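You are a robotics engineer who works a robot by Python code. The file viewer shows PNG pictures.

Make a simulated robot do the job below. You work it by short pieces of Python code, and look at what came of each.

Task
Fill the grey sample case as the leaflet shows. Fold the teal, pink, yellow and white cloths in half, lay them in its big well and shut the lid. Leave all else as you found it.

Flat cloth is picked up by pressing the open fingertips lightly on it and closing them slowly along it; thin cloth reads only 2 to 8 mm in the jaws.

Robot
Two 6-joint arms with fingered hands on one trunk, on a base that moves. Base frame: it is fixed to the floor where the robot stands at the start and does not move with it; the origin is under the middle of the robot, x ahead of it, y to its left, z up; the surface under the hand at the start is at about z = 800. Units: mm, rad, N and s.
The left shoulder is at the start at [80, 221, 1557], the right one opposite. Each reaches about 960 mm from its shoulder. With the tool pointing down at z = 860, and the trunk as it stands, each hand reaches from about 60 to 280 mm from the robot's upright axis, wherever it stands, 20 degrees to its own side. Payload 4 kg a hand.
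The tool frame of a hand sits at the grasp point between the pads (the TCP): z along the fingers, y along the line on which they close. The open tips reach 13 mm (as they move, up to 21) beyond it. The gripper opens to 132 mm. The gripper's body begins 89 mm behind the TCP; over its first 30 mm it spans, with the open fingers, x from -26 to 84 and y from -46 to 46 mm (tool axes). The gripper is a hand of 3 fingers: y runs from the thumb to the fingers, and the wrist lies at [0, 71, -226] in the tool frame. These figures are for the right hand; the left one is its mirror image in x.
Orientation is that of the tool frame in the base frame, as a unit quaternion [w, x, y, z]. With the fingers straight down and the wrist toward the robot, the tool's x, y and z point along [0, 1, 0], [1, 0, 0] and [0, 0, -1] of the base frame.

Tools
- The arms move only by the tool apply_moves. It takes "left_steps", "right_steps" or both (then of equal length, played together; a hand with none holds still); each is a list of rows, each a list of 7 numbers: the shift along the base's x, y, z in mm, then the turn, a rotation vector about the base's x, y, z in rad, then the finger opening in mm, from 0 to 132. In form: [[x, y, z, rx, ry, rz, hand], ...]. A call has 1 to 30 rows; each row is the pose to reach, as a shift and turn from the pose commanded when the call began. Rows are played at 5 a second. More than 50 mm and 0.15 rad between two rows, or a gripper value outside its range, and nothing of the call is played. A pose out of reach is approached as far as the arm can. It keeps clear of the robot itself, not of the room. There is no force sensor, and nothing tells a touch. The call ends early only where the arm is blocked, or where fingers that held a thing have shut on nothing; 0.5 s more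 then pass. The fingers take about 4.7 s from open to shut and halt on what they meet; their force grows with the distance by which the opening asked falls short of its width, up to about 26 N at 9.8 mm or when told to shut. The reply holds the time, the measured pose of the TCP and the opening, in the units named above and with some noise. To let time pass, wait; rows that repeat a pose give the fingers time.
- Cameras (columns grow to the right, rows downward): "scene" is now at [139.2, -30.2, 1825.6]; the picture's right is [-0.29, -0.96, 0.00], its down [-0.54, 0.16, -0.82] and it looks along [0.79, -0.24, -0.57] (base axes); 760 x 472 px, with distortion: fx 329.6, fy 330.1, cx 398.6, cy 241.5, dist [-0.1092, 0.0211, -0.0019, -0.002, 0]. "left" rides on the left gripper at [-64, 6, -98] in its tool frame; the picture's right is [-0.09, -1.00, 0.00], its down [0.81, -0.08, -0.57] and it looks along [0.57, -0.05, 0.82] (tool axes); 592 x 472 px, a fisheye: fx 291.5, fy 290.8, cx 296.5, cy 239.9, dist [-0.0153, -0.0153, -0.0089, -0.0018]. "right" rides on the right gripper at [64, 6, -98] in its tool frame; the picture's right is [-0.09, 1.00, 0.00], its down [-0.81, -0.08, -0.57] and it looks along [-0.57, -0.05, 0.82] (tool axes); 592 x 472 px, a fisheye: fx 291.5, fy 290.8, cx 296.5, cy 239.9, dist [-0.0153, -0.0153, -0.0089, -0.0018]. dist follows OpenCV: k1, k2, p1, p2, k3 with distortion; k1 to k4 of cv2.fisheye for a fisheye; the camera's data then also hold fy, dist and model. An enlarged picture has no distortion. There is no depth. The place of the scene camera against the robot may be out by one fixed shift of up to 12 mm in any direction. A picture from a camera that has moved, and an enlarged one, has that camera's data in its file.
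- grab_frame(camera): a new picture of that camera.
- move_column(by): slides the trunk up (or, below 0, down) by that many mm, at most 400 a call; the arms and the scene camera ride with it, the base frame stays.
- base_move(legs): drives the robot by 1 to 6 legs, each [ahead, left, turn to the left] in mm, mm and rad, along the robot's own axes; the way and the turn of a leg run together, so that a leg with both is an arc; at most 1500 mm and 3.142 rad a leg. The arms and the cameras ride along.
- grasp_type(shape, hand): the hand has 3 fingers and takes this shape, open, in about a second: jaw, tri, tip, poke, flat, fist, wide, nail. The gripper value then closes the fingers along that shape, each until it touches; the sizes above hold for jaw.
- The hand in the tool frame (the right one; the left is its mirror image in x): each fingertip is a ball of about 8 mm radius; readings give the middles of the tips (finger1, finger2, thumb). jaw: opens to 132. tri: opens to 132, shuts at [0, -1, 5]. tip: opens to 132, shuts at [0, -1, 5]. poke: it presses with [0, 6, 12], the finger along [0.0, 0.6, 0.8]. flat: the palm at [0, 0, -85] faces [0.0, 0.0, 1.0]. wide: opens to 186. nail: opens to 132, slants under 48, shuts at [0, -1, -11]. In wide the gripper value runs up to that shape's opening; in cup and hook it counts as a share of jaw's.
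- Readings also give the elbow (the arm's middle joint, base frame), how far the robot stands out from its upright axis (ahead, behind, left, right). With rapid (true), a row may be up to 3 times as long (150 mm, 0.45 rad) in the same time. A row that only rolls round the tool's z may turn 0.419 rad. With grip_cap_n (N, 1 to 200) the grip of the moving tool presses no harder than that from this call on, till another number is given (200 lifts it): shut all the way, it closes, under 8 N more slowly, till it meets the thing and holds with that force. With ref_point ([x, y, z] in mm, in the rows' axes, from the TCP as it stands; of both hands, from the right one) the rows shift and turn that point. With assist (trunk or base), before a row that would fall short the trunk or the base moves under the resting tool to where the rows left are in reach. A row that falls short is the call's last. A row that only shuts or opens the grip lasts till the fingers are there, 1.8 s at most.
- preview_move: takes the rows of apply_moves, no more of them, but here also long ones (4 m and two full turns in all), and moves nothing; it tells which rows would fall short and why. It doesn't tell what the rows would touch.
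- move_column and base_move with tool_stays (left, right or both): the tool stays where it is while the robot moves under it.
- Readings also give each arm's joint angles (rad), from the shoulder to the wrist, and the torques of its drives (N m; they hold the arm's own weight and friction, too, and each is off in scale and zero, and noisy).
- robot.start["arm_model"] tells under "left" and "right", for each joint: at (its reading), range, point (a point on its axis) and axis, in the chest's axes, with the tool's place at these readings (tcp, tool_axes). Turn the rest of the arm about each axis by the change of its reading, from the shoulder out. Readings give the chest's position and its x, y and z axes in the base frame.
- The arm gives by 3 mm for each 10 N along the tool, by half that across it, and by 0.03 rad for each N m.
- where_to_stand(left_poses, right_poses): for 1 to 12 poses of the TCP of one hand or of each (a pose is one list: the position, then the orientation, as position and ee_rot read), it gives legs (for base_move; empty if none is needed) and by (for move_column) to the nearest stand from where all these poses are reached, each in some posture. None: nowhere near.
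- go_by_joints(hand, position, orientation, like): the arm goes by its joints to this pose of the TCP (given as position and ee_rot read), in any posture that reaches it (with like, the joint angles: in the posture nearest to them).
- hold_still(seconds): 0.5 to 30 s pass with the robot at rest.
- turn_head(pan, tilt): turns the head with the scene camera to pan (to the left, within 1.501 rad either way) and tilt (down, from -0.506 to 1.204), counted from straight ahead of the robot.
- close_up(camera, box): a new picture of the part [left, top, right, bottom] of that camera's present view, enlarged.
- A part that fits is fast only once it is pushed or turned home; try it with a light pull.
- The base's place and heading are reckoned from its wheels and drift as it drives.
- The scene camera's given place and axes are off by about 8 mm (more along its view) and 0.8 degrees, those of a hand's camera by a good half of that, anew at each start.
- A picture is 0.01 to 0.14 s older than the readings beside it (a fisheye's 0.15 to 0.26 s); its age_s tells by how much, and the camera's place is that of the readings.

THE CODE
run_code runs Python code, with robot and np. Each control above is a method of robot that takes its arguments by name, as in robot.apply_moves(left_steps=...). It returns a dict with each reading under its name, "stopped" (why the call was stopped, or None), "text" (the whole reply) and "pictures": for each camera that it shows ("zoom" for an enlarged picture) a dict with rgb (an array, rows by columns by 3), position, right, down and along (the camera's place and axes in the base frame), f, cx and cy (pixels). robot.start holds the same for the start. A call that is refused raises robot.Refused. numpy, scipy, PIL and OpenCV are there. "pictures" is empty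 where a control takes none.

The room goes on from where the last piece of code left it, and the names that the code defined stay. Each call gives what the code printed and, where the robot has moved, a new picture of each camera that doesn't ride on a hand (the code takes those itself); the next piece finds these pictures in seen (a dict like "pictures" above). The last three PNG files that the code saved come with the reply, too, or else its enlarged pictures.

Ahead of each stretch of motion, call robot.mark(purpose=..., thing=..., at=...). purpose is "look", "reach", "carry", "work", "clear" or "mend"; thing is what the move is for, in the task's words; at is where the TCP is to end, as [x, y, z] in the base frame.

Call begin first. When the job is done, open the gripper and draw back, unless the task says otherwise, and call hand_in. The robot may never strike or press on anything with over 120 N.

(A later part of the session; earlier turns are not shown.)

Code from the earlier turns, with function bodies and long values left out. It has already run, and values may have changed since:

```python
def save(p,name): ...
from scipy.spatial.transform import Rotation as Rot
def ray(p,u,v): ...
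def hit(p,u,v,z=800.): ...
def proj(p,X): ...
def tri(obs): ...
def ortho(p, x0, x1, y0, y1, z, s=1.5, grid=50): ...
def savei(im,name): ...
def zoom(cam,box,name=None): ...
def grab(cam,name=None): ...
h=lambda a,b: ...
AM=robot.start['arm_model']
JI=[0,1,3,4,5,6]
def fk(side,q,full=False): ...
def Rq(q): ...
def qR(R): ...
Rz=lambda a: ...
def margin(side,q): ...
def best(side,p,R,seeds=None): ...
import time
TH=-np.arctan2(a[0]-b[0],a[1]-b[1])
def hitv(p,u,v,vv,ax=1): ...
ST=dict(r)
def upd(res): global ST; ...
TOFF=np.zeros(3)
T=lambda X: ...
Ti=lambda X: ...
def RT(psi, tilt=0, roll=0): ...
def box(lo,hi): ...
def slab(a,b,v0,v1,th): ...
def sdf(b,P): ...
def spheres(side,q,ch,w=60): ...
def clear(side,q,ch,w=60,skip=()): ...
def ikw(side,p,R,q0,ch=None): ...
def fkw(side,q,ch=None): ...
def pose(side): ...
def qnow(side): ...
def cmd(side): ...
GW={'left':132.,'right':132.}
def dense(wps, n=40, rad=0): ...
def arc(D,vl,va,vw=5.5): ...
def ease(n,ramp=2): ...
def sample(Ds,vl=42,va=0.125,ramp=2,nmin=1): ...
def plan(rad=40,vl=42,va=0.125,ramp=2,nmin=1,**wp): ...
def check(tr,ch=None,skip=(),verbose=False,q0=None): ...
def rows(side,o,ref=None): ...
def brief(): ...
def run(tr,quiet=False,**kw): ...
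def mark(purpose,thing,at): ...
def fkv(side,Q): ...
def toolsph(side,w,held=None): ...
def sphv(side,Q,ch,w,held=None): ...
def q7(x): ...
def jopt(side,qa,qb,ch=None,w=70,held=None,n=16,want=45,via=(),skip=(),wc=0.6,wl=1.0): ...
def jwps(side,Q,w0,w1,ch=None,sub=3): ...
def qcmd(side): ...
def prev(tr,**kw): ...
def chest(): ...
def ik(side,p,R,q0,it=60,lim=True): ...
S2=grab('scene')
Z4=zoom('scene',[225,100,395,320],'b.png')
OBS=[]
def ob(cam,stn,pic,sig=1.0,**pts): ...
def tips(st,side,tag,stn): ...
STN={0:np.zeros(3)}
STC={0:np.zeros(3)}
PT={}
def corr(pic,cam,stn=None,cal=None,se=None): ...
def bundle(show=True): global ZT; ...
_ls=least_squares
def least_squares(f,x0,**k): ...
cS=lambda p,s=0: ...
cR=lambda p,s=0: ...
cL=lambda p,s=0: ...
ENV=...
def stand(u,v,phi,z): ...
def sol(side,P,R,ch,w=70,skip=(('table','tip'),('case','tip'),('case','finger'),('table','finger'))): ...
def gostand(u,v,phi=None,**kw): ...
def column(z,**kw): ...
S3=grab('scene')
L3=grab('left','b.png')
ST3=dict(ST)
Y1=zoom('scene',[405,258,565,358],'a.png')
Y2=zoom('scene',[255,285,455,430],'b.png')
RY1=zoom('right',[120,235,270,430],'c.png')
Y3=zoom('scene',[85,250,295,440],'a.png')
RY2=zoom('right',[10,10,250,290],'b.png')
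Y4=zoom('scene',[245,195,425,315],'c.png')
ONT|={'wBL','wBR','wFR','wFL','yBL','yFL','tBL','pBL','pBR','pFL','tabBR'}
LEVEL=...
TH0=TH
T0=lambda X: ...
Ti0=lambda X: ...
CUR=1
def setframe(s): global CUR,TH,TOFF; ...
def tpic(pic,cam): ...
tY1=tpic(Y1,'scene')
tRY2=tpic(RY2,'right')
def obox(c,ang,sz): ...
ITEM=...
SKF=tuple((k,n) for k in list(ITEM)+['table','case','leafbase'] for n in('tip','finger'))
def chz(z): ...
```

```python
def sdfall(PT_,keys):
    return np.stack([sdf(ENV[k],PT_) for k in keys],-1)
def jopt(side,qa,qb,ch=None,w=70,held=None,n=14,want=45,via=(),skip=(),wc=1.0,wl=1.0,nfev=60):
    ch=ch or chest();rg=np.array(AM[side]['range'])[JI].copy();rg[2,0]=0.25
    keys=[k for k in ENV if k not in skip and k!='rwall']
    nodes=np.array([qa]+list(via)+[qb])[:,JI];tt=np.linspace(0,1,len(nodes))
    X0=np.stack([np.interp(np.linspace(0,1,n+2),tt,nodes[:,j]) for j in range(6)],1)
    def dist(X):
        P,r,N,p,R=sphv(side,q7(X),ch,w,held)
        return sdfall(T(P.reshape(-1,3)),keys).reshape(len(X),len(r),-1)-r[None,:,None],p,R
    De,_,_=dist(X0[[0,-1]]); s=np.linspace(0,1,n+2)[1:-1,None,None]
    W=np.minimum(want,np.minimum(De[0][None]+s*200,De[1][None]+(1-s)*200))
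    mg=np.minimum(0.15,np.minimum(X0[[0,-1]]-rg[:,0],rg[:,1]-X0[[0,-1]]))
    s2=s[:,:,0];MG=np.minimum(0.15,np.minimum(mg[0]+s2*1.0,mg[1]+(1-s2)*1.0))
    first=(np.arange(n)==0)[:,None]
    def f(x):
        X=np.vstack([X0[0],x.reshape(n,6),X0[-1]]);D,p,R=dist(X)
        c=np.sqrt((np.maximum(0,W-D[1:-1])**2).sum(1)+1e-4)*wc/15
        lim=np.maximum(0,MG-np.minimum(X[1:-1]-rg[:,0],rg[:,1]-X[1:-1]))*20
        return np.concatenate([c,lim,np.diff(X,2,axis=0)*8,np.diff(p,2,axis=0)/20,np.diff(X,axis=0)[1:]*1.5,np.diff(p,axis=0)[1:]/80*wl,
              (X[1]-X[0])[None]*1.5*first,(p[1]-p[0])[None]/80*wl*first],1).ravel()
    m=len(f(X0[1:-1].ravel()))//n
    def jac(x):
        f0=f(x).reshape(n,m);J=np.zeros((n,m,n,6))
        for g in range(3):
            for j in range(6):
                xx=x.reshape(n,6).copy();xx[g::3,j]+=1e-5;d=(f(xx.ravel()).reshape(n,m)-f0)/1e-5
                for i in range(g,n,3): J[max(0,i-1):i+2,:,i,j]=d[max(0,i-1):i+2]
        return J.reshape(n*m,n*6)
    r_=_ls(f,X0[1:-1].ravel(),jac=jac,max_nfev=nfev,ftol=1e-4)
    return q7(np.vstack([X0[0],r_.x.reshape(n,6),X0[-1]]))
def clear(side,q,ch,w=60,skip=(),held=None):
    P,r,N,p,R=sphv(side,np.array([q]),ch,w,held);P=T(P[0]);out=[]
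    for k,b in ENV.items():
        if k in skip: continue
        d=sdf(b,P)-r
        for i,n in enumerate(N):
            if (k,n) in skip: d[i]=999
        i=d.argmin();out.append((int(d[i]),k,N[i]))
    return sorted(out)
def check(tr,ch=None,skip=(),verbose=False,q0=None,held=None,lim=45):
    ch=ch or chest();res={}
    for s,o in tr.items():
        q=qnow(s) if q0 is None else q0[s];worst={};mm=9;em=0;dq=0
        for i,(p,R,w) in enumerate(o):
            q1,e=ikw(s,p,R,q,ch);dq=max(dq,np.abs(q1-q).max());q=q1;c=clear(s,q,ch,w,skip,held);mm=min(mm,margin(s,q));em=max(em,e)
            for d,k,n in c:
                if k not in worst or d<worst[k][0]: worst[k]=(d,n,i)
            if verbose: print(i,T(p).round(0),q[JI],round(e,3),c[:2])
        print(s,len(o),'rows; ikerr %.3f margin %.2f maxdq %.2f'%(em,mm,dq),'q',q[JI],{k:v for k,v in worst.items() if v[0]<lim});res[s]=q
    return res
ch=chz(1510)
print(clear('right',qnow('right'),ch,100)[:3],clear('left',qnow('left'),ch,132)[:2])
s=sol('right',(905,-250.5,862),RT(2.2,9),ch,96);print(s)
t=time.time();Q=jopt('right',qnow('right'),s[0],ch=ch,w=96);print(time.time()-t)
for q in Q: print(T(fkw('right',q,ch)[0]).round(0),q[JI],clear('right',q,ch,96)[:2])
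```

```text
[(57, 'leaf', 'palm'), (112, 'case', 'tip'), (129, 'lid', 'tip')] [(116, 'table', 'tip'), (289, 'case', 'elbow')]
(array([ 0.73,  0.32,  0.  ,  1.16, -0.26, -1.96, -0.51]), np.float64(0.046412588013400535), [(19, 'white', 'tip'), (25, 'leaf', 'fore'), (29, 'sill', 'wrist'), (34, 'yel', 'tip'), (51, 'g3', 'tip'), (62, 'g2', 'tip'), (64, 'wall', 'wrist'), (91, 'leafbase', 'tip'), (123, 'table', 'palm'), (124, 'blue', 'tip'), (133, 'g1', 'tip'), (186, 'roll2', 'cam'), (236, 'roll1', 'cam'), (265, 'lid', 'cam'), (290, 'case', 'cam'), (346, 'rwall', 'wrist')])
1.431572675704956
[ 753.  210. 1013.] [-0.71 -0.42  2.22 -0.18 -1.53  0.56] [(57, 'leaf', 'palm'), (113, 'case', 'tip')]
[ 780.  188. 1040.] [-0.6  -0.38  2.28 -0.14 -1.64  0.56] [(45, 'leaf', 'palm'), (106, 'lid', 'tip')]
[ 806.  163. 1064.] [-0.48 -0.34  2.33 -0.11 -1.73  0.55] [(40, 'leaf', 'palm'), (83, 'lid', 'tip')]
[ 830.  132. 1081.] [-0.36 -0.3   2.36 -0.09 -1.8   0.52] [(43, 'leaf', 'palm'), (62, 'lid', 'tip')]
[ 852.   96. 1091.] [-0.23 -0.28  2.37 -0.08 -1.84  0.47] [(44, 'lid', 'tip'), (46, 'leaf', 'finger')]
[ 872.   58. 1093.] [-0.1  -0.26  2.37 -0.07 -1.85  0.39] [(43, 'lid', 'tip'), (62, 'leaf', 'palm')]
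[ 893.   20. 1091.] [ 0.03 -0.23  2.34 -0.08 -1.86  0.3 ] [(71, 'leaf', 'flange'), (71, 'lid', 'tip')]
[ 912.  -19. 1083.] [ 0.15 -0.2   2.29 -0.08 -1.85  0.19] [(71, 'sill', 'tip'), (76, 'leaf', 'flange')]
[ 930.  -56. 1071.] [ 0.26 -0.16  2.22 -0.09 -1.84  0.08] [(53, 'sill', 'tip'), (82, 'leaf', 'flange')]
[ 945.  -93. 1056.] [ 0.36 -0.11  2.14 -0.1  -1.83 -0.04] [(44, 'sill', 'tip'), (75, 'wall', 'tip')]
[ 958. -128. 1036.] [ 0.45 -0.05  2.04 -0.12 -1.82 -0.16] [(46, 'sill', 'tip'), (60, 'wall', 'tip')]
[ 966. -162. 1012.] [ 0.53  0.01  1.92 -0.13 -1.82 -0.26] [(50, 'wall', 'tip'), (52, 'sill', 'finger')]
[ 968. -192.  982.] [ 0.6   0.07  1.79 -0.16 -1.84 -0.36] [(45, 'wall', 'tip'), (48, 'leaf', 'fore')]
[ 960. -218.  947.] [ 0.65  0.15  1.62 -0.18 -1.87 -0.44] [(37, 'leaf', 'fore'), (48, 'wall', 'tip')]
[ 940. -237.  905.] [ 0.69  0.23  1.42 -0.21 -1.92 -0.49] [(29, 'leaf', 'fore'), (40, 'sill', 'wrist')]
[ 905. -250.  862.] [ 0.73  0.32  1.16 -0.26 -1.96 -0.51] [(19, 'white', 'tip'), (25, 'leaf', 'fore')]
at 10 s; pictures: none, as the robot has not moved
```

```python
def jmove(side,P,R,w,held=None,after=(),wmodel=None,via=(),want=45,rad=16,vl=40,va=0.12,skip=(),qg=None):
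    ch=chest();qa=qcmd(side)
    if qg is None:
        s=sol(side,P,R,ch,w);qg=s[0];print('goal',qg[JI],round(float(s[1]),2))
    Q=jopt(side,qa,qg,ch=ch,w=wmodel or max(w,GW[side]),held=held,via=via,want=want,skip=skip)
    wps=jwps(side,Q,GW[side],w);wps[-1]=(Ti(P),R,w)
    tr=plan(rad=rad,vl=vl,va=va,**{side:wps+[(Ti(a),b,c) for a,b,c in after]})
    check(tr,held=held,skip=skip);prev(tr);return tr
mark('reach','yellow device',Ti([912,-250.5,858]))
column(1510);brief()
tr=jmove('right',(912,-250.5,858),RT(2.2,11),86)
```

```text
left T [589.8 964.3 977.9] w 131.8 q [ 0.9   0.44  1.27  0.   -1.71  0.  ] cmd err 
right T [ 754.6  210.1 1012.7] w 98.3 q [-0.71 -0.42  2.22 -0.18 -1.53  0.56] cmd err 
chest [ 354.4  142.1 1510. ] robot [377.7, 23.7, -0.004] clock 11.4 stopped None
goal [ 0.74  0.31  1.16 -0.24 -1.93 -0.5 ] 0.08
right 20 rows; ikerr 0.000 margin 0.08 maxdq 0.14 q [ 0.74  0.31  1.16 -0.24 -1.93 -0.5 ] {'leaf': (23, 'fore', 18), 'lid': (40, 'tip', 5), 'table': (32, 'tip', 19), 'sill': (31, 'wrist', 18), 'white': (19, 'tip', 19), 'yel': (22, 'tip', 19)}
every row is in reach
right fingertips at the last pose, as now bent (base frame): [[851.0, -520.0, 864.0], [844.0, -543.0, 864.0], [737.0, -501.0, 843.0]]
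at 11 s; pictures: scene
```

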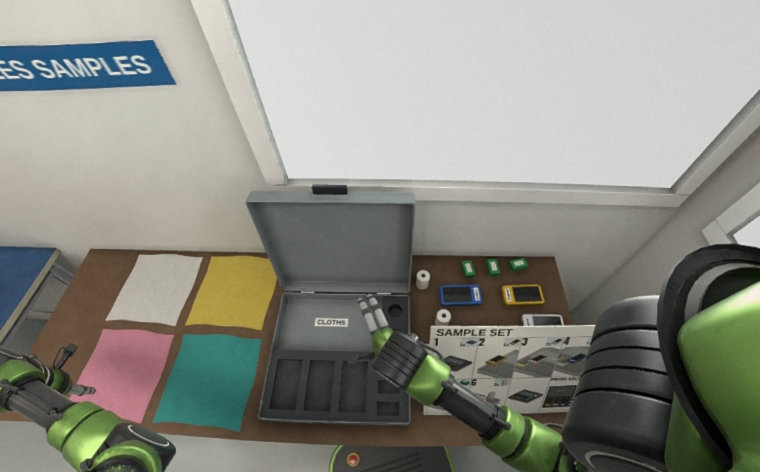

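```python
run(tr)
R4=grab('right','a.png');ST4=dict(ST)
RX=zoom('right',[120,60,470,400],'b.png')
savei(ortho(tpic(R4,'right'),750,1000,-380,-130,821,s=3.2,grid=20),'c.png')
```

```text
left T [589.7 963.1 978.2] w 131.8 q [ 0.9   0.44  1.27  0.   -1.71  0.  ] cmd err 
right T [ 912.2 -250.6  857.8] w 85.7 q [ 0.74  0.3   1.18 -0.24 -1.92 -0.5 ] cmd err [ 0.2 -0.1 -0.2]
chest [ 355.7  141.2 1509.9] robot [377.7, 23.7, -0.004] clock 16.3 stopped None
at 16 s; pictures: scene, a.png, b.png, c.png
```

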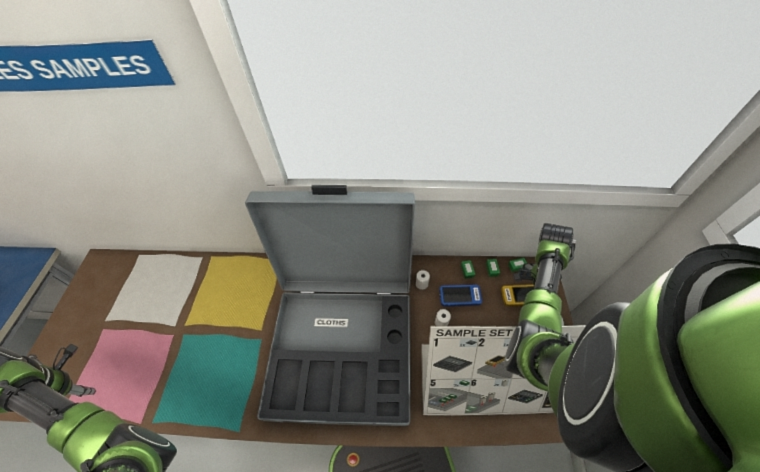

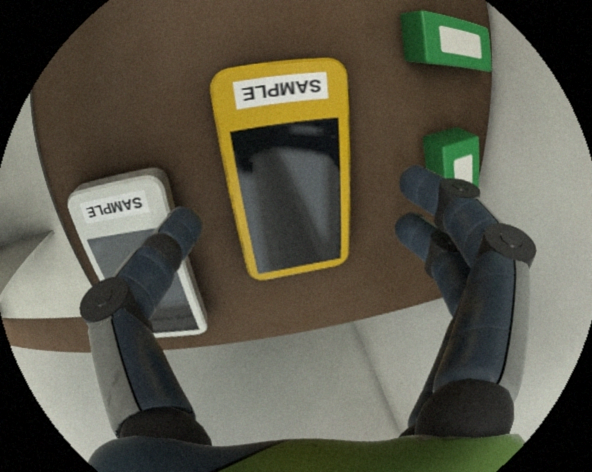

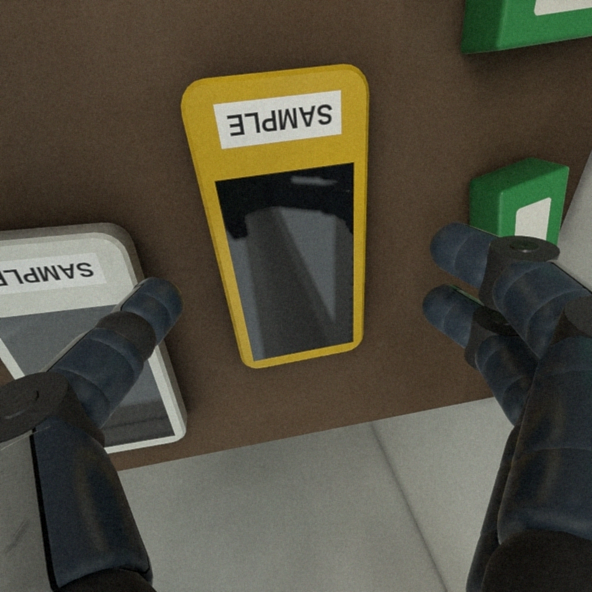

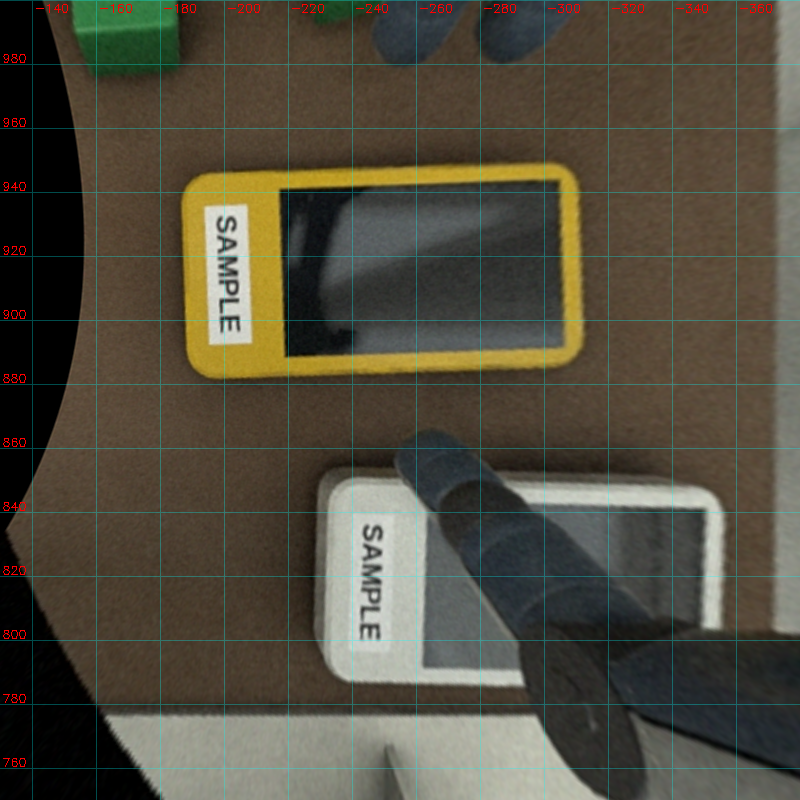

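```python
ob('right',1,RX,1.2,ysTL=(353,163),ysBL=(216,181),ysTR=(353,342),ysBR=(253,360))
ob('right',1,R4,0.8,g2c=(460,43),wsTL=(150,228),wsBL=(88,239),wsTR=(197,328))
ob('scene',1,Y1,1.2,wsTL=(552,306),wsTR=(679,311))
tips(ST4,'right','c',1)
ob('right',1,RX,3,cf1=(453,245),cf2=(442,304),cth=(159,300))
LEVEL[3]+=['wsTL','wsTR','wsBL']
bundle(show=['ysTL','ysTR','ysBL','ysBR','bsTL','bsBR','wsTL','wsTR','wsBL','g2c','d1BL','d1FR','LTL','roll','cTL'])
setframe(1)
a=zoom('right',[0,130,200,360],'a.png')
b=grab('scene');c=zoom('scene',[480,205,600,345],'b.png')
```

```text
rms 0.86 bad [('right', 'roll', [-1.4, 4.0]), ('scene', 'wsTL', [-0.4, 4.7])]
scene [ 1.    0.41 -0.17] [  1.9  -4.7 -11.8]
left [ 0.38  0.2  -0.61] [ 3.9 -2.7 -1.9]
right [0.23 0.35 0.04] [-1.4  4.6 -0.6]
stands {1: ([0.4, 1.3], 0.31)} ZT 803.5
ysTL [ 943.  -213.3  820.4]
ysTR [ 946.5 -302.   820.4]
ysBL [ 890.7 -215.   820.1]
ysBR [ 893.6 -303.1  820.2]
bsTL [940.9  11.9 820.2]
bsBR [890.5 -78.3 820.4]
wsTL [ 838.8 -258.8  821.2]
wsTR [ 841.4 -348.6  819.7]
wsBL [ 794.1 -258.5  820.3]
g2c [1016.5 -163.4  825.3]
d1BL [697.6 480.1 835.5]
d1FR [568.1 411.5 835.5]
LTL [ 719.4   79.4 1066. ]
roll [958.8  75.8 859.4]
cTL [834.6 403.5 805.4]
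at 16 s; pictures: a.png, b.png
```

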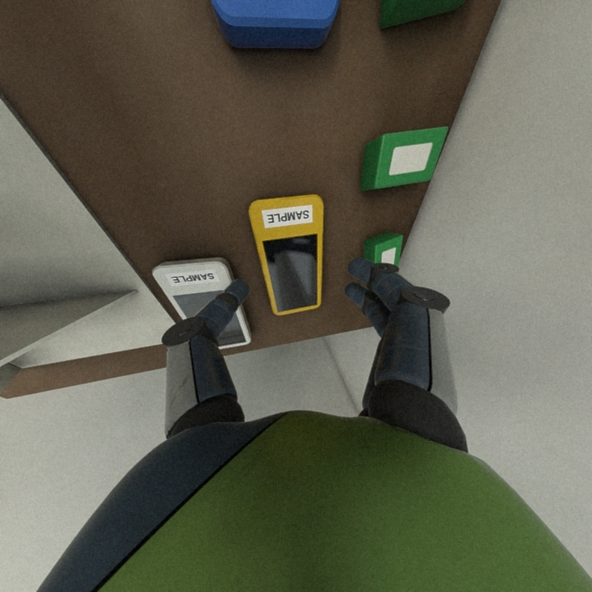

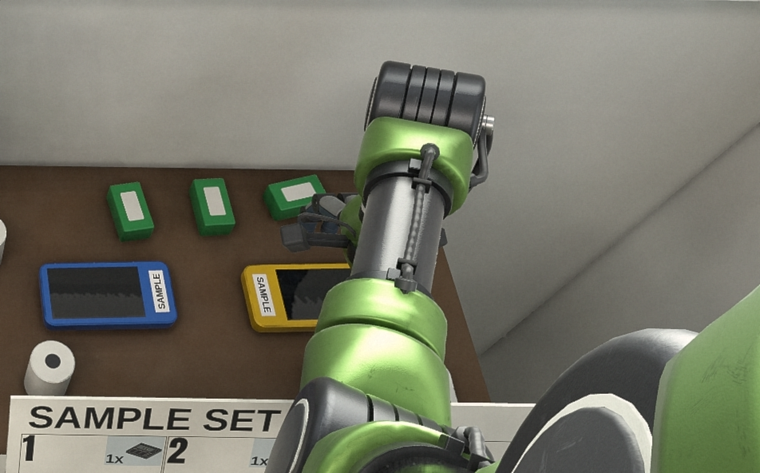

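```python
OBS[:]=[o for o in OBS if not o[3].startswith('ws')]
for k in ('wsTL','wsTR','wsBL'): PT.pop(k,None);LEVEL[3].remove(k)
_b=bundle
def bundle2(show=()):
    _b(show=False)
    for n in show: print(n,T0(PT[n]).round(1))
    setframe(CUR)
bundle2(['ysTL','ysTR','ysBL','ysBR','bsTL','bsBR','g2c','d1BL','d1FR','LTL','roll','cTL'])
tp=tpic(RX,'right')
c=np.array([hit(tp,u,v,820.3) for u,v in((353,163),(216,181),(353,342),(253,360))]);print(c,c.mean(0))
ax=(c[0]+c[1]-c[2]-c[3])/2;print(np.linalg.norm(ax),np.linalg.norm((c[0]+c[2]-c[1]-c[3])/2));ax/=np.linalg.norm(ax)
cen=c.mean(0)+ax*12.6;psi=np.degrees(np.arctan2(ax[1],ax[0]))-90;print(cen,psi)
tr=plan(right=[(Ti([cen[0]-1,cen[1],838]),RT(psi,4),84),(Ti([cen[0],cen[1],819.7]),RT(psi,1),82)],vl=14,va=0.06,rad=12,ramp=1)
check(tr);prev(tr)
```

```text
rms 0.78 bad [('right', 'roll', [-1.4, 4.0])]
scene [ 0.98  0.44 -0.21] [  1.4  -5.3 -12.4]
left [ 0.37  0.21 -0.61] [ 3.9 -2.6 -1.8]
right [0.24 0.36 0.03] [-1.4  4.7 -0.7]
stands {1: ([0.5, 1.4], 0.31)} ZT 803.3
ysTL [ 941.3 -218.   820.3]
ysTR [ 944.6 -307.   820.1]
ysBL [ 889.  -219.4  820. ]
ysBR [ 891.5 -307.9  820.1]
bsTL [940.6   7.1 820. ]
bsBR [889.7 -82.9 820.2]
g2c [1015.1 -168.4  825.3]
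d1BL [699.4 476.8 835.4]
d1FR [569.5 408.8 835.4]
LTL [ 719.4   75.9 1066.1]
roll [958.8  71.  859.2]
cTL [836.  399.5 805.4]
[[ 941.48 -217.93  820.3 ]
 [ 889.07 -219.42  820.3 ]
 [ 944.67 -306.47  820.3 ]
 [ 891.32 -307.09  820.3 ]] [ 916.63 -262.73  820.3 ]
88.14723643641453 52.892807929828535
[ 916.25 -250.13  820.3 ] 1.7660256708029465
right 5 rows; ikerr 0.000 margin 0.08 maxdq 0.14 q [ 0.7   0.52  0.69 -0.27 -1.84 -0.41] {'white': (10, 'tip', 4), 'yel': (7, 'tip', 4), 'leaf': (24, 'fore', 0), 'sill': (18, 'wrist', 2), 'table': (2, 'tip', 4), 'g3': (30, 'tip', 4), 'wall': (20, 'wrist', 4)}
every row is in reach
right fingertips at the last pose, as now bent (base frame): [[848.0, -519.0, 815.0], [842.0, -542.0, 815.0], [746.0, -502.0, 814.0]]
at 16 s; pictures: scene
```

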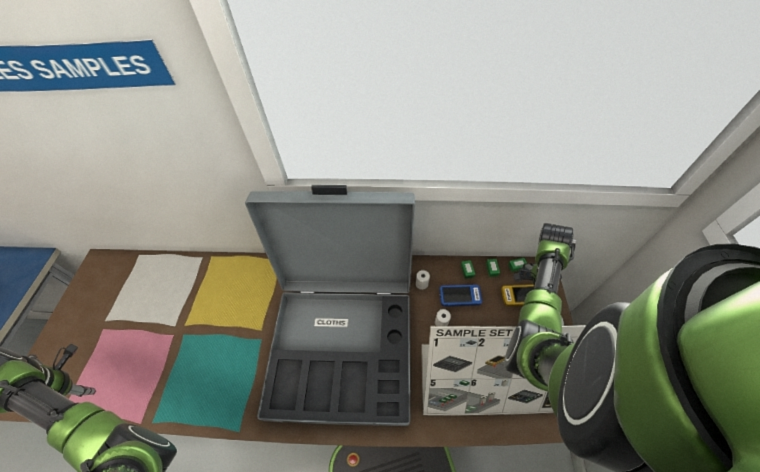

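```python
def grip(w,sides=('right',),n=1,**kw):
    a={s+'_steps':[[0,0,0,0,0,0,float(w)]]*n for s in sides}
    res=upd(robot.apply_moves(**a,**kw))
    for s in sides: GW[s]=float(w)
    if res['stopped']: print('STOPPED',res['text'])
    for s in sides: print(s,'width',ST[s+'_width'],ST[s+'_fingertips'],T(ST[s+'_position']).round(1))
    return res
mark('reach','yellow device',tr['right'][-1][0])
run(tr)
R5a=grab('right')
grip(50,grip_cap_n=20)
R5=grab('right','a.png');ST5=dict(ST)
RX5=zoom('right',[130,10,460,330],'b.png')
```

```text
left T [589.8 963.  978.4] w 131.8 q [ 0.9   0.44  1.27  0.   -1.71  0.  ] cmd err 
right T [ 916.5 -250.3  819.2] w 81.0 q [ 0.7   0.52  0.7  -0.27 -1.83 -0.41] cmd err [ 0.2 -0.2 -0.5]
chest [ 356.4  141.  1509.9] robot [377.7, 23.7, -0.004] clock 17.8 stopped None
right width 60.5 [[12.0, 38.5, 4.9], [-11.6, 39.6, 5.1], [-0.1, -38.4, 4.4]] [ 916.7 -250.3  819.1]
at 19 s; pictures: scene, a.png, b.png
```

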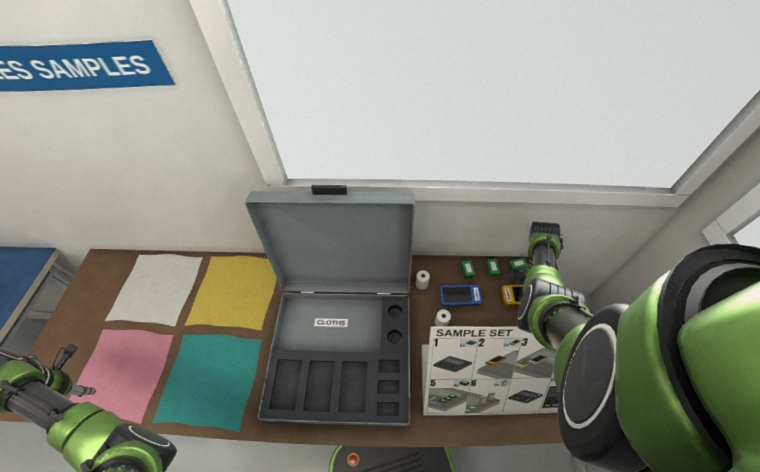

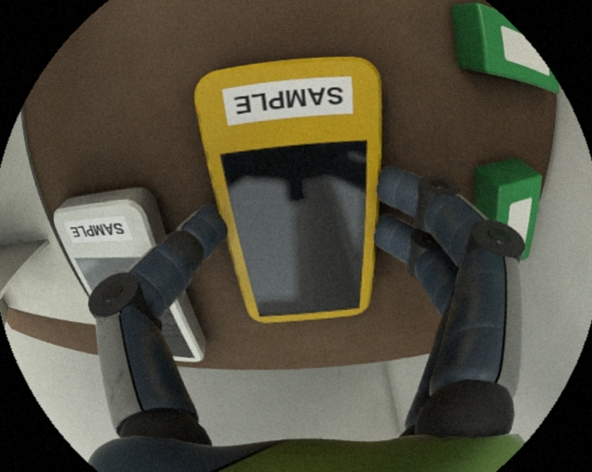

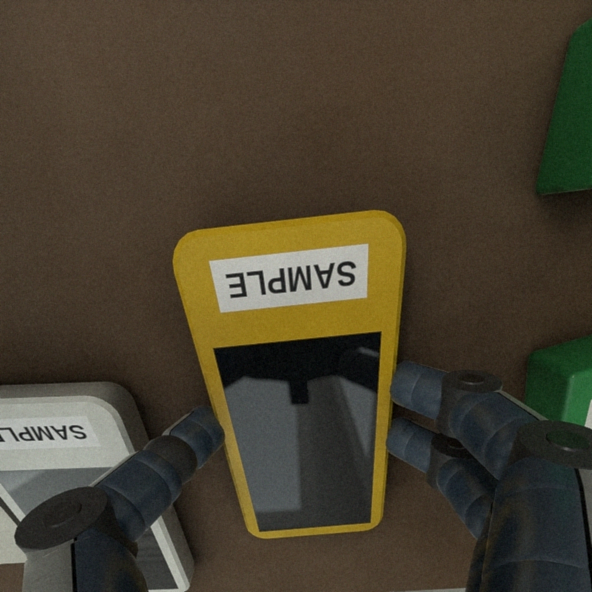

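```python
HDEV=[[x,y,7,10] for x in(-55,-20,20,55) for y in(-24,24)]
def jmove(side,P,R,w,held=None,before=(),after=(),wmodel=None,via=(),want=45,rad=16,vl=40,va=0.12,skip=(),qg=None,ramp=2):
    ch=chest();qa=qcmd(side);w0=GW[side]
    for a,b,c in before: qa=ikw(side,Ti(a),b,qa)[0];w0=c
    if qg is None:
        s=sol(side,P,R,ch,w);qg=s[0];print('goal',qg[JI],round(float(s[1]),2))
    Q=jopt(side,qa,qg,ch=ch,w=wmodel or max(w,w0),held=held,via=via,want=want,skip=skip)
    wps=jwps(side,Q,w0,w);wps[-1]=(Ti(P),R,w)
    tr=plan(rad=rad,vl=vl,va=va,ramp=ramp,**{side:[(Ti(a),b,c) for a,b,c in before]+wps+[(Ti(a),b,c) for a,b,c in after]})
    check(tr,held=held,skip=skip);prev(tr);return tr
ENV.pop('yel');ENV['leafbase']=box([568,-347,803],[770,76,807]);ENV['strut']=slab([760,807],[660,975],-256,-248,6)
p=T(pose('right')[0])
tr=jmove('right',(634.2,442.6,866),RT(90,2),50,held=HDEV,wmodel=64,before=[((p[0]-1,p[1],838),RT(psi,5),50),((p[0]-2,p[1],860),RT(psi,11),50)],vl=36,va=0.11,ramp=3)
print(np.array([T(o[0]) for o in tr['right']]).round(0))
```

```text
goal [-1.02  0.63  0.65 -0.16 -1.93 -0.25] 0.08
right 33 rows; ikerr 0.000 margin 0.08 maxdq 0.19 q [-1.02  0.63  0.65 -0.16 -1.93 -0.25] {'table': (5, 'held', 0), 'sill': (19, 'wrist', 1), 'white': (24, 'tip', 0), 'wall': (27, 'wrist', 0), 'g2': (41, 'held', 0), 'leaf': (23, 'fore', 3), 'lid': (31, 'held', 16), 'case': (7, 'held', 32)}
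every row is in reach
right fingertips at the last pose, as now bent (base frame): [[739.0, 270.0, 862.0], [762.0, 263.0, 862.0], [727.0, 193.0, 860.0]]
[[ 916. -250.  827.]
 [ 916. -250.  840.]
 [ 916. -249.  858.]
 [ 925. -239.  878.]
 [ 934. -226.  898.]
 [ 940. -210.  920.]
 [ 943. -190.  943.]
 [ 942. -167.  968.]
 [ 937. -141.  991.]
 [ 929. -113. 1012.]
 [ 919.  -85. 1030.]
 [ 907.  -55. 1045.]
 [ 895.  -24. 1057.]
 [ 881.    8. 1066.]
 [ 867.   40. 1072.]
 [ 853.   72. 1073.]
 [ 840.  105. 1071.]
 [ 828.  138. 1065.]
 [ 816.  170. 1056.]
 [ 805.  202. 1045.]
 [ 794.  233. 1032.]
 [ 784.  264. 1017.]
 [ 773.  293. 1001.]
 [ 762.  322.  984.]
 [ 750.  350.  966.]
 [ 737.  377.  947.]
 [ 721.  402.  926.]
 [ 703.  423.  906.]
 [ 684.  437.  890.]
 [ 665.  444.  878.]
 [ 650.  445.  871.]
 [ 639.  444.  868.]
 [ 634.  443.  866.]]
at 19 s; pictures: scene
```

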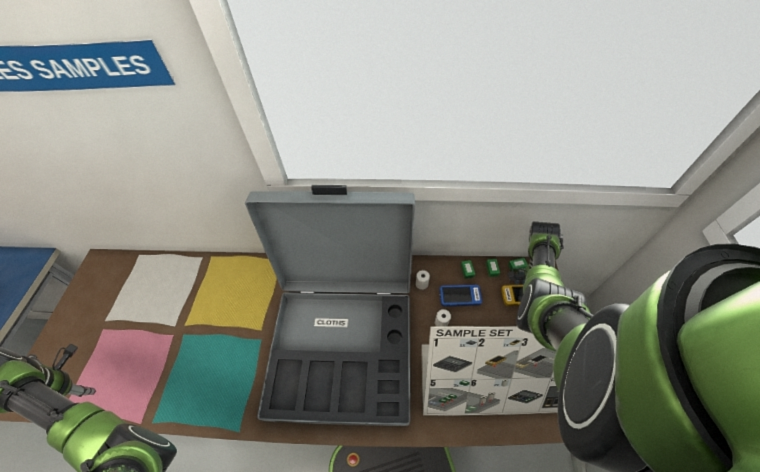

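```python
tr=jmove('right',(634.2,442.6,866),RT(90,2),50,held=HDEV,wmodel=64,before=[((p[0]-1,p[1],838),RT(psi,5),50),((p[0]-2,p[1],860),RT(psi,11),50)],vl=41,va=0.125,ramp=3)
assert len(tr['right'])<=30
mark('carry','yellow device',tr['right'][-1][0])
run(tr)
R6=grab('right','a.png');ST6=dict(ST)
RX6=zoom('right',[100,40,500,380],'b.png')
Y6=zoom('scene',[250,330,370,430],'c.png')
```

```text
goal [-1.02  0.63  0.65 -0.16 -1.93 -0.25] 0.08
right 29 rows; ikerr 0.000 margin 0.07 maxdq 0.22 q [-1.02  0.63  0.65 -0.16 -1.93 -0.25] {'table': (6, 'held', 0), 'sill': (20, 'wrist', 1), 'white': (24, 'tip', 0), 'wall': (28, 'wrist', 0), 'g2': (41, 'held', 0), 'leaf': (23, 'fore', 2), 'lid': (31, 'held', 14), 'case': (7, 'held', 28)}
every row is in reach
right fingertips at the last pose, as now bent (base frame): [[739.0, 270.0, 862.0], [762.0, 263.0, 862.0], [727.0, 193.0, 860.0]]
left T [589.5 963.9 977.5] w 131.8 q [ 0.9   0.44  1.28 -0.   -1.71  0.  ] cmd err 
right T [634.2 443.9 866.1] w 60.1 q [-1.02  0.62  0.67 -0.16 -1.93 -0.26] cmd err [-0.   1.3  0.1]
chest [ 354.9  144.2 1509.9] robot [377.7, 23.7, -0.004] clock 26.1 stopped None
at 26 s; pictures: scene, a.png, b.png, c.png
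```

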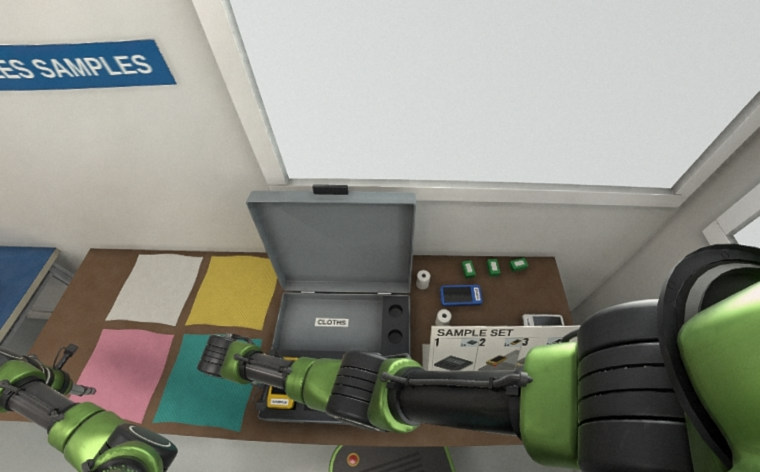

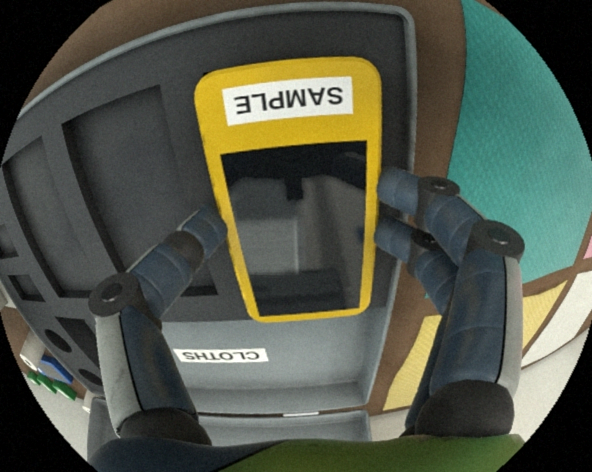

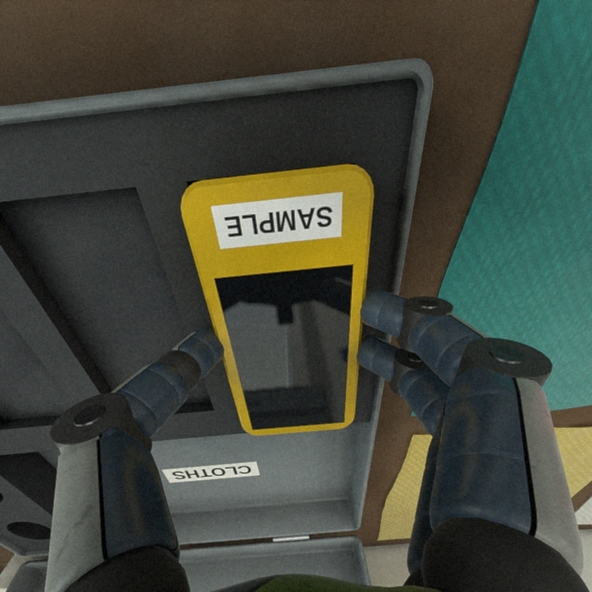

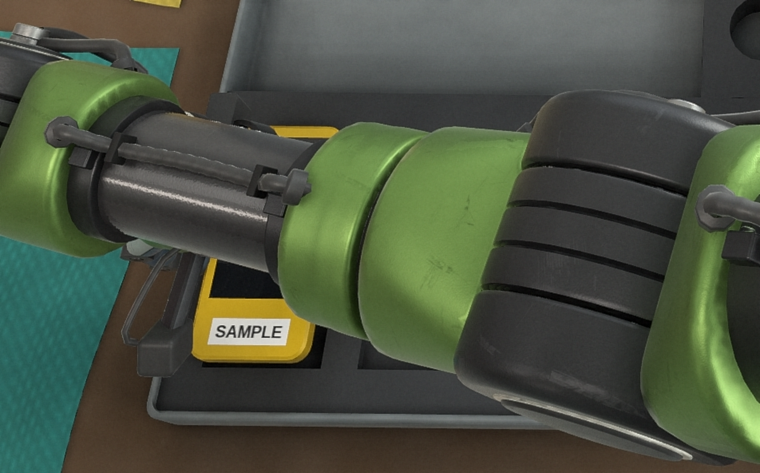

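```python
def tpose(st,side='right'): return T(st[side+'_position']),Rz(-TH)@Rq(st[side+'_ee_rot'])
tp=tpic(RX5,'right')
c=np.array([hit(tp,u,v,820.2) for u,v in((381,331),(214,348),(370,522),(259,531))]);print(c,c.mean(0))
ax=(c[0]+c[1]-c[2]-c[3])/2;print(np.linalg.norm(ax),np.linalg.norm((c[0]+c[2]-c[1]-c[3])/2),np.degrees(np.arctan2(ax[1],ax[0])))
savei(ortho(tp,870,960,-325,-175,818.7,s=7,grid=10),'a.png')
tp=tpic(RX6,'right')
for n,(u,v) in dict(d2FL=(135,187),d2BL=(214,410),d1FR=(187,182)).items(): print(n,hit(tp,u,v,835.3).round(1),T0(PT[n]).round(1))
savei(ortho(tpic(R6,'right'),540,740,270,520,835.3,s=4.5,grid=10),'b.png')
print(tpose(ST5),tpose(ST6))
```

```text
[[ 942.67 -217.58  820.2 ]
 [ 889.9  -219.4   820.2 ]
 [ 945.34 -305.56  820.2 ]
 [ 892.5  -307.27  820.2 ]] [ 917.6  -262.45  820.2 ]
87.9652930185145 52.833080444425555 91.7152010551595
d2FL [570.4 386.9 835.3] [568.7 386.2 835.5]
d2BL [701.8 387.3 835.3] [699.3 387.6 835.6]
d1FR [570.7 408.7 835.3] [569.5 408.8 835.4]
(array([ 916.69, -250.34,  819.1 ]), array([[-0.03,  1.  ,  0.02],
       [ 1.  ,  0.03,  0.  ],
       [-0.  ,  0.02, -1.  ]])) (array([634.15, 443.88, 866.1 ]), array([[-1.  , -0.  , -0.  ],
       [-0.  ,  1.  ,  0.04],
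       [ 0.  ,  0.04, -1.  ]]))
at 26 s; pictures: a.png, b.png
```

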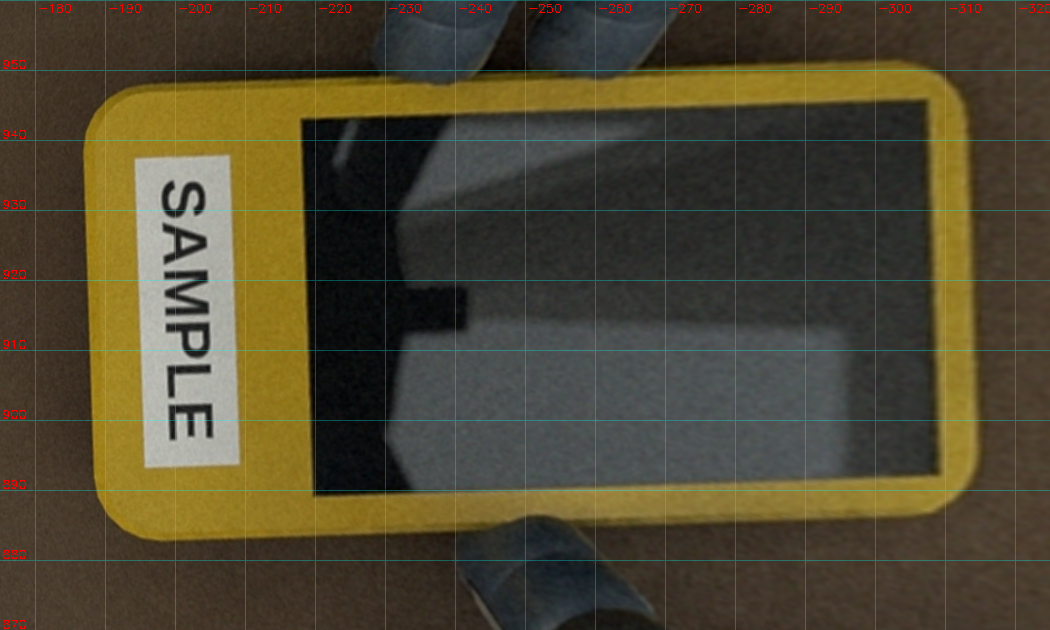

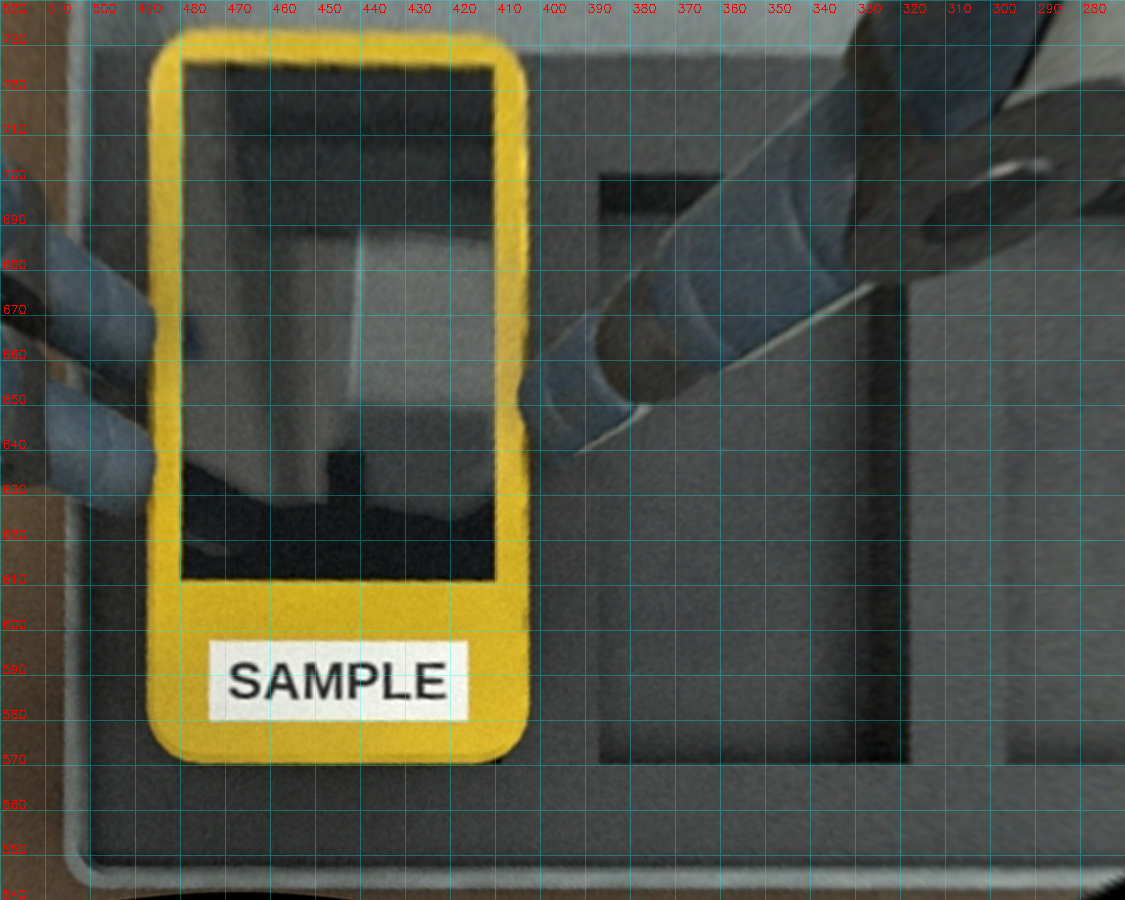

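```python
def fine(side,wps,**kw):
    # waypoints in table frame, corrected by the present tracking error
    e=pose(side)[0]-cmd(side)[0]; eR=pose(side)[1]@cmd(side)[1].T
    print('track err',(Rz(-TH)@e).round(1),np.degrees(Rot.from_matrix(Rz(-TH)@eR@Rz(TH)).as_rotvec()).round(2))
    k=dict(vl=8,va=0.05,rad=6,ramp=1);k.update(kw)
    return plan(**k,**{side:[(Ti(a)-e,eR.T@b,c) for a,b,c in wps]})
tr=fine('right',[((635.7,442.1,855),RT(90,1),50),((635.7,442.1,848.6),RT(90,1),50)],vl=7)
check(tr,lim=20)
mark('carry','yellow device',tr['right'][-1][0])
run(tr)
R7=grab('right');ST7=dict(ST);print(tpose(ST7))
RX7=zoom('right',[100,40,500,380],'b.png')
Y7=zoom('scene',[255,370,330,425],'c.png')
savei(ortho(tpic(R7,'right'),540,740,330,520,835.3,s=4.5,grid=10),'a.png')
```

```text
track err [-0.   1.3  0.1] [0.17 0.22 0.03]
right 4 rows; ikerr 0.000 margin 0.08 maxdq 0.07 q [-1.02  0.7   0.47 -0.16 -1.83 -0.23] {'case': (-5, 'tip', 3)}
left T [589.4 963.5 977.8] w 131.8 q [ 0.9   0.44  1.28 -0.   -1.71  0.  ] cmd err 
right T [636.3 441.5 850. ] w 60.1 q [-1.02  0.7   0.45 -0.16 -1.82 -0.23] cmd err [0.5 0.7 1.5]
chest [ 354.6  143.6 1510. ] robot [377.7, 23.7, -0.004] clock 27.4 stopped None
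(array([636.27, 441.51, 850.  ]), array([[-1.  , -0.  ,  0.  ],
       [-0.  ,  1.  ,  0.01],
       [-0.  ,  0.01, -1.  ]]))
at 27 s; pictures: scene, b.png, c.png, a.png
```

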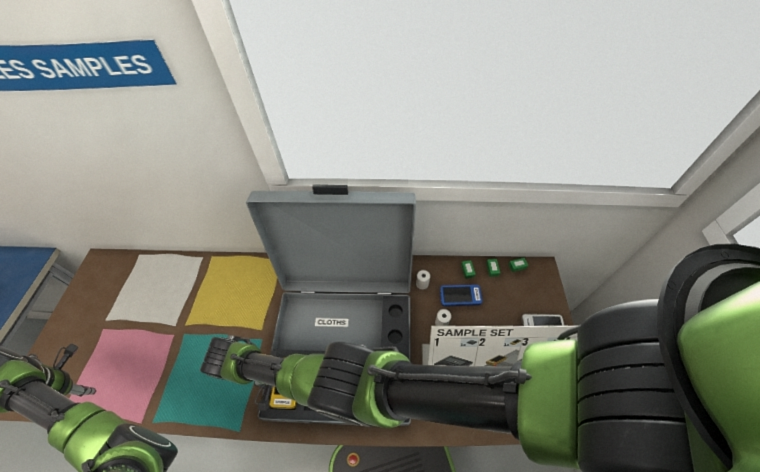

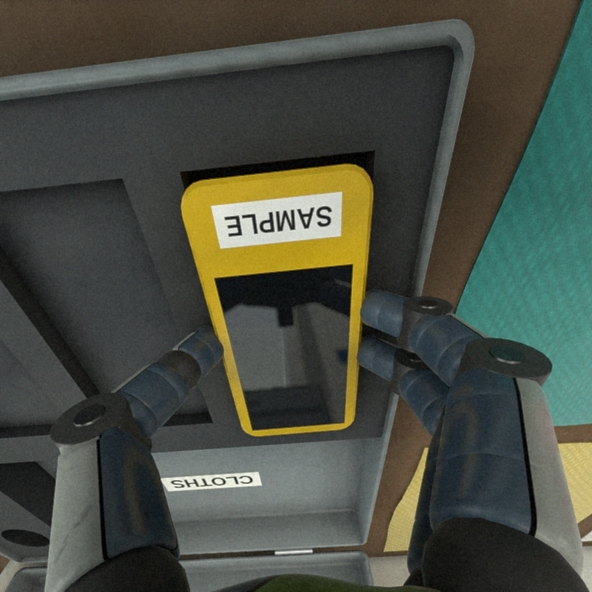

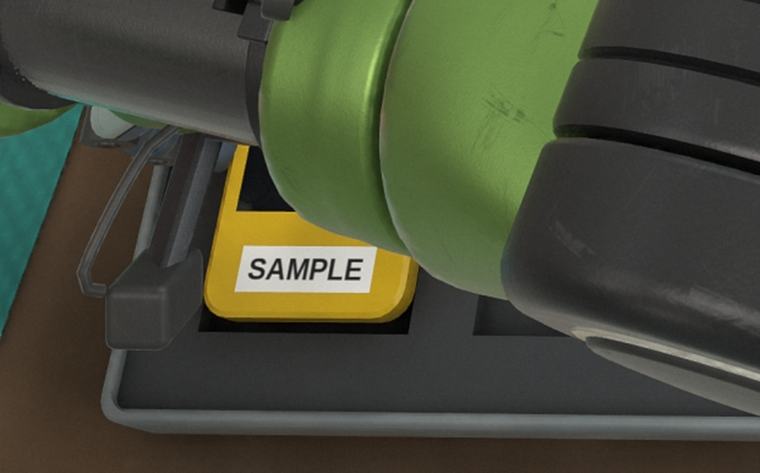

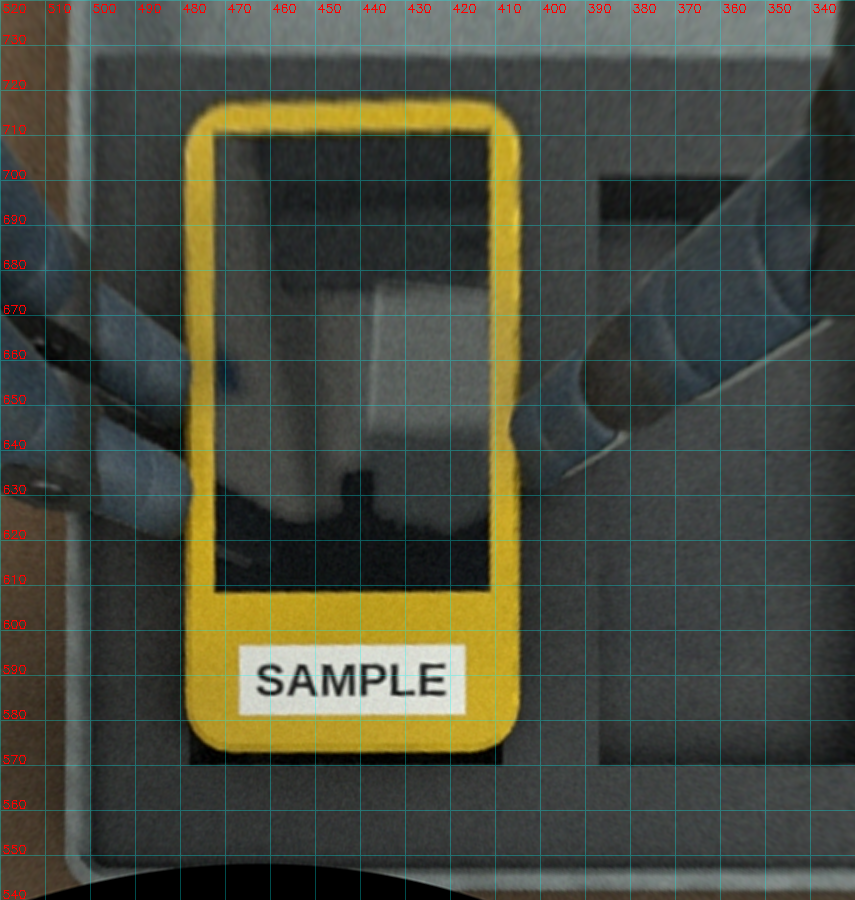

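```python
mark('clear','yellow device',pose('right')[0]+[0,0,3])
p0,R0c=cmd('right')
tr={'right':[(p0+[0,0,1.5],R0c,66),(p0+[0,0,2],R0c,71),(p0+[0,0,3],R0c,76)]}
run(tr)
R8=grab('right');ST8=dict(ST)
RX8=zoom('right',[100,40,500,380],'b.png')
Y8=zoom('scene',[255,370,330,425],'c.png')
```

```text
left T [589.6 963.7 977.8] w 131.8 q [ 0.9   0.44  1.28 -0.   -1.72  0.  ] cmd err 
right T [635.9 441.5 850.8] w 76.7 q [-1.02  0.69  0.49 -0.16 -1.84 -0.24] cmd err [ 0.1  0.7 -0.7]
chest [ 354.9  144.  1509.9] robot [377.7, 23.7, -0.004] clock 28.9 stopped None
at 29 s; pictures: scene, b.png, c.png
```

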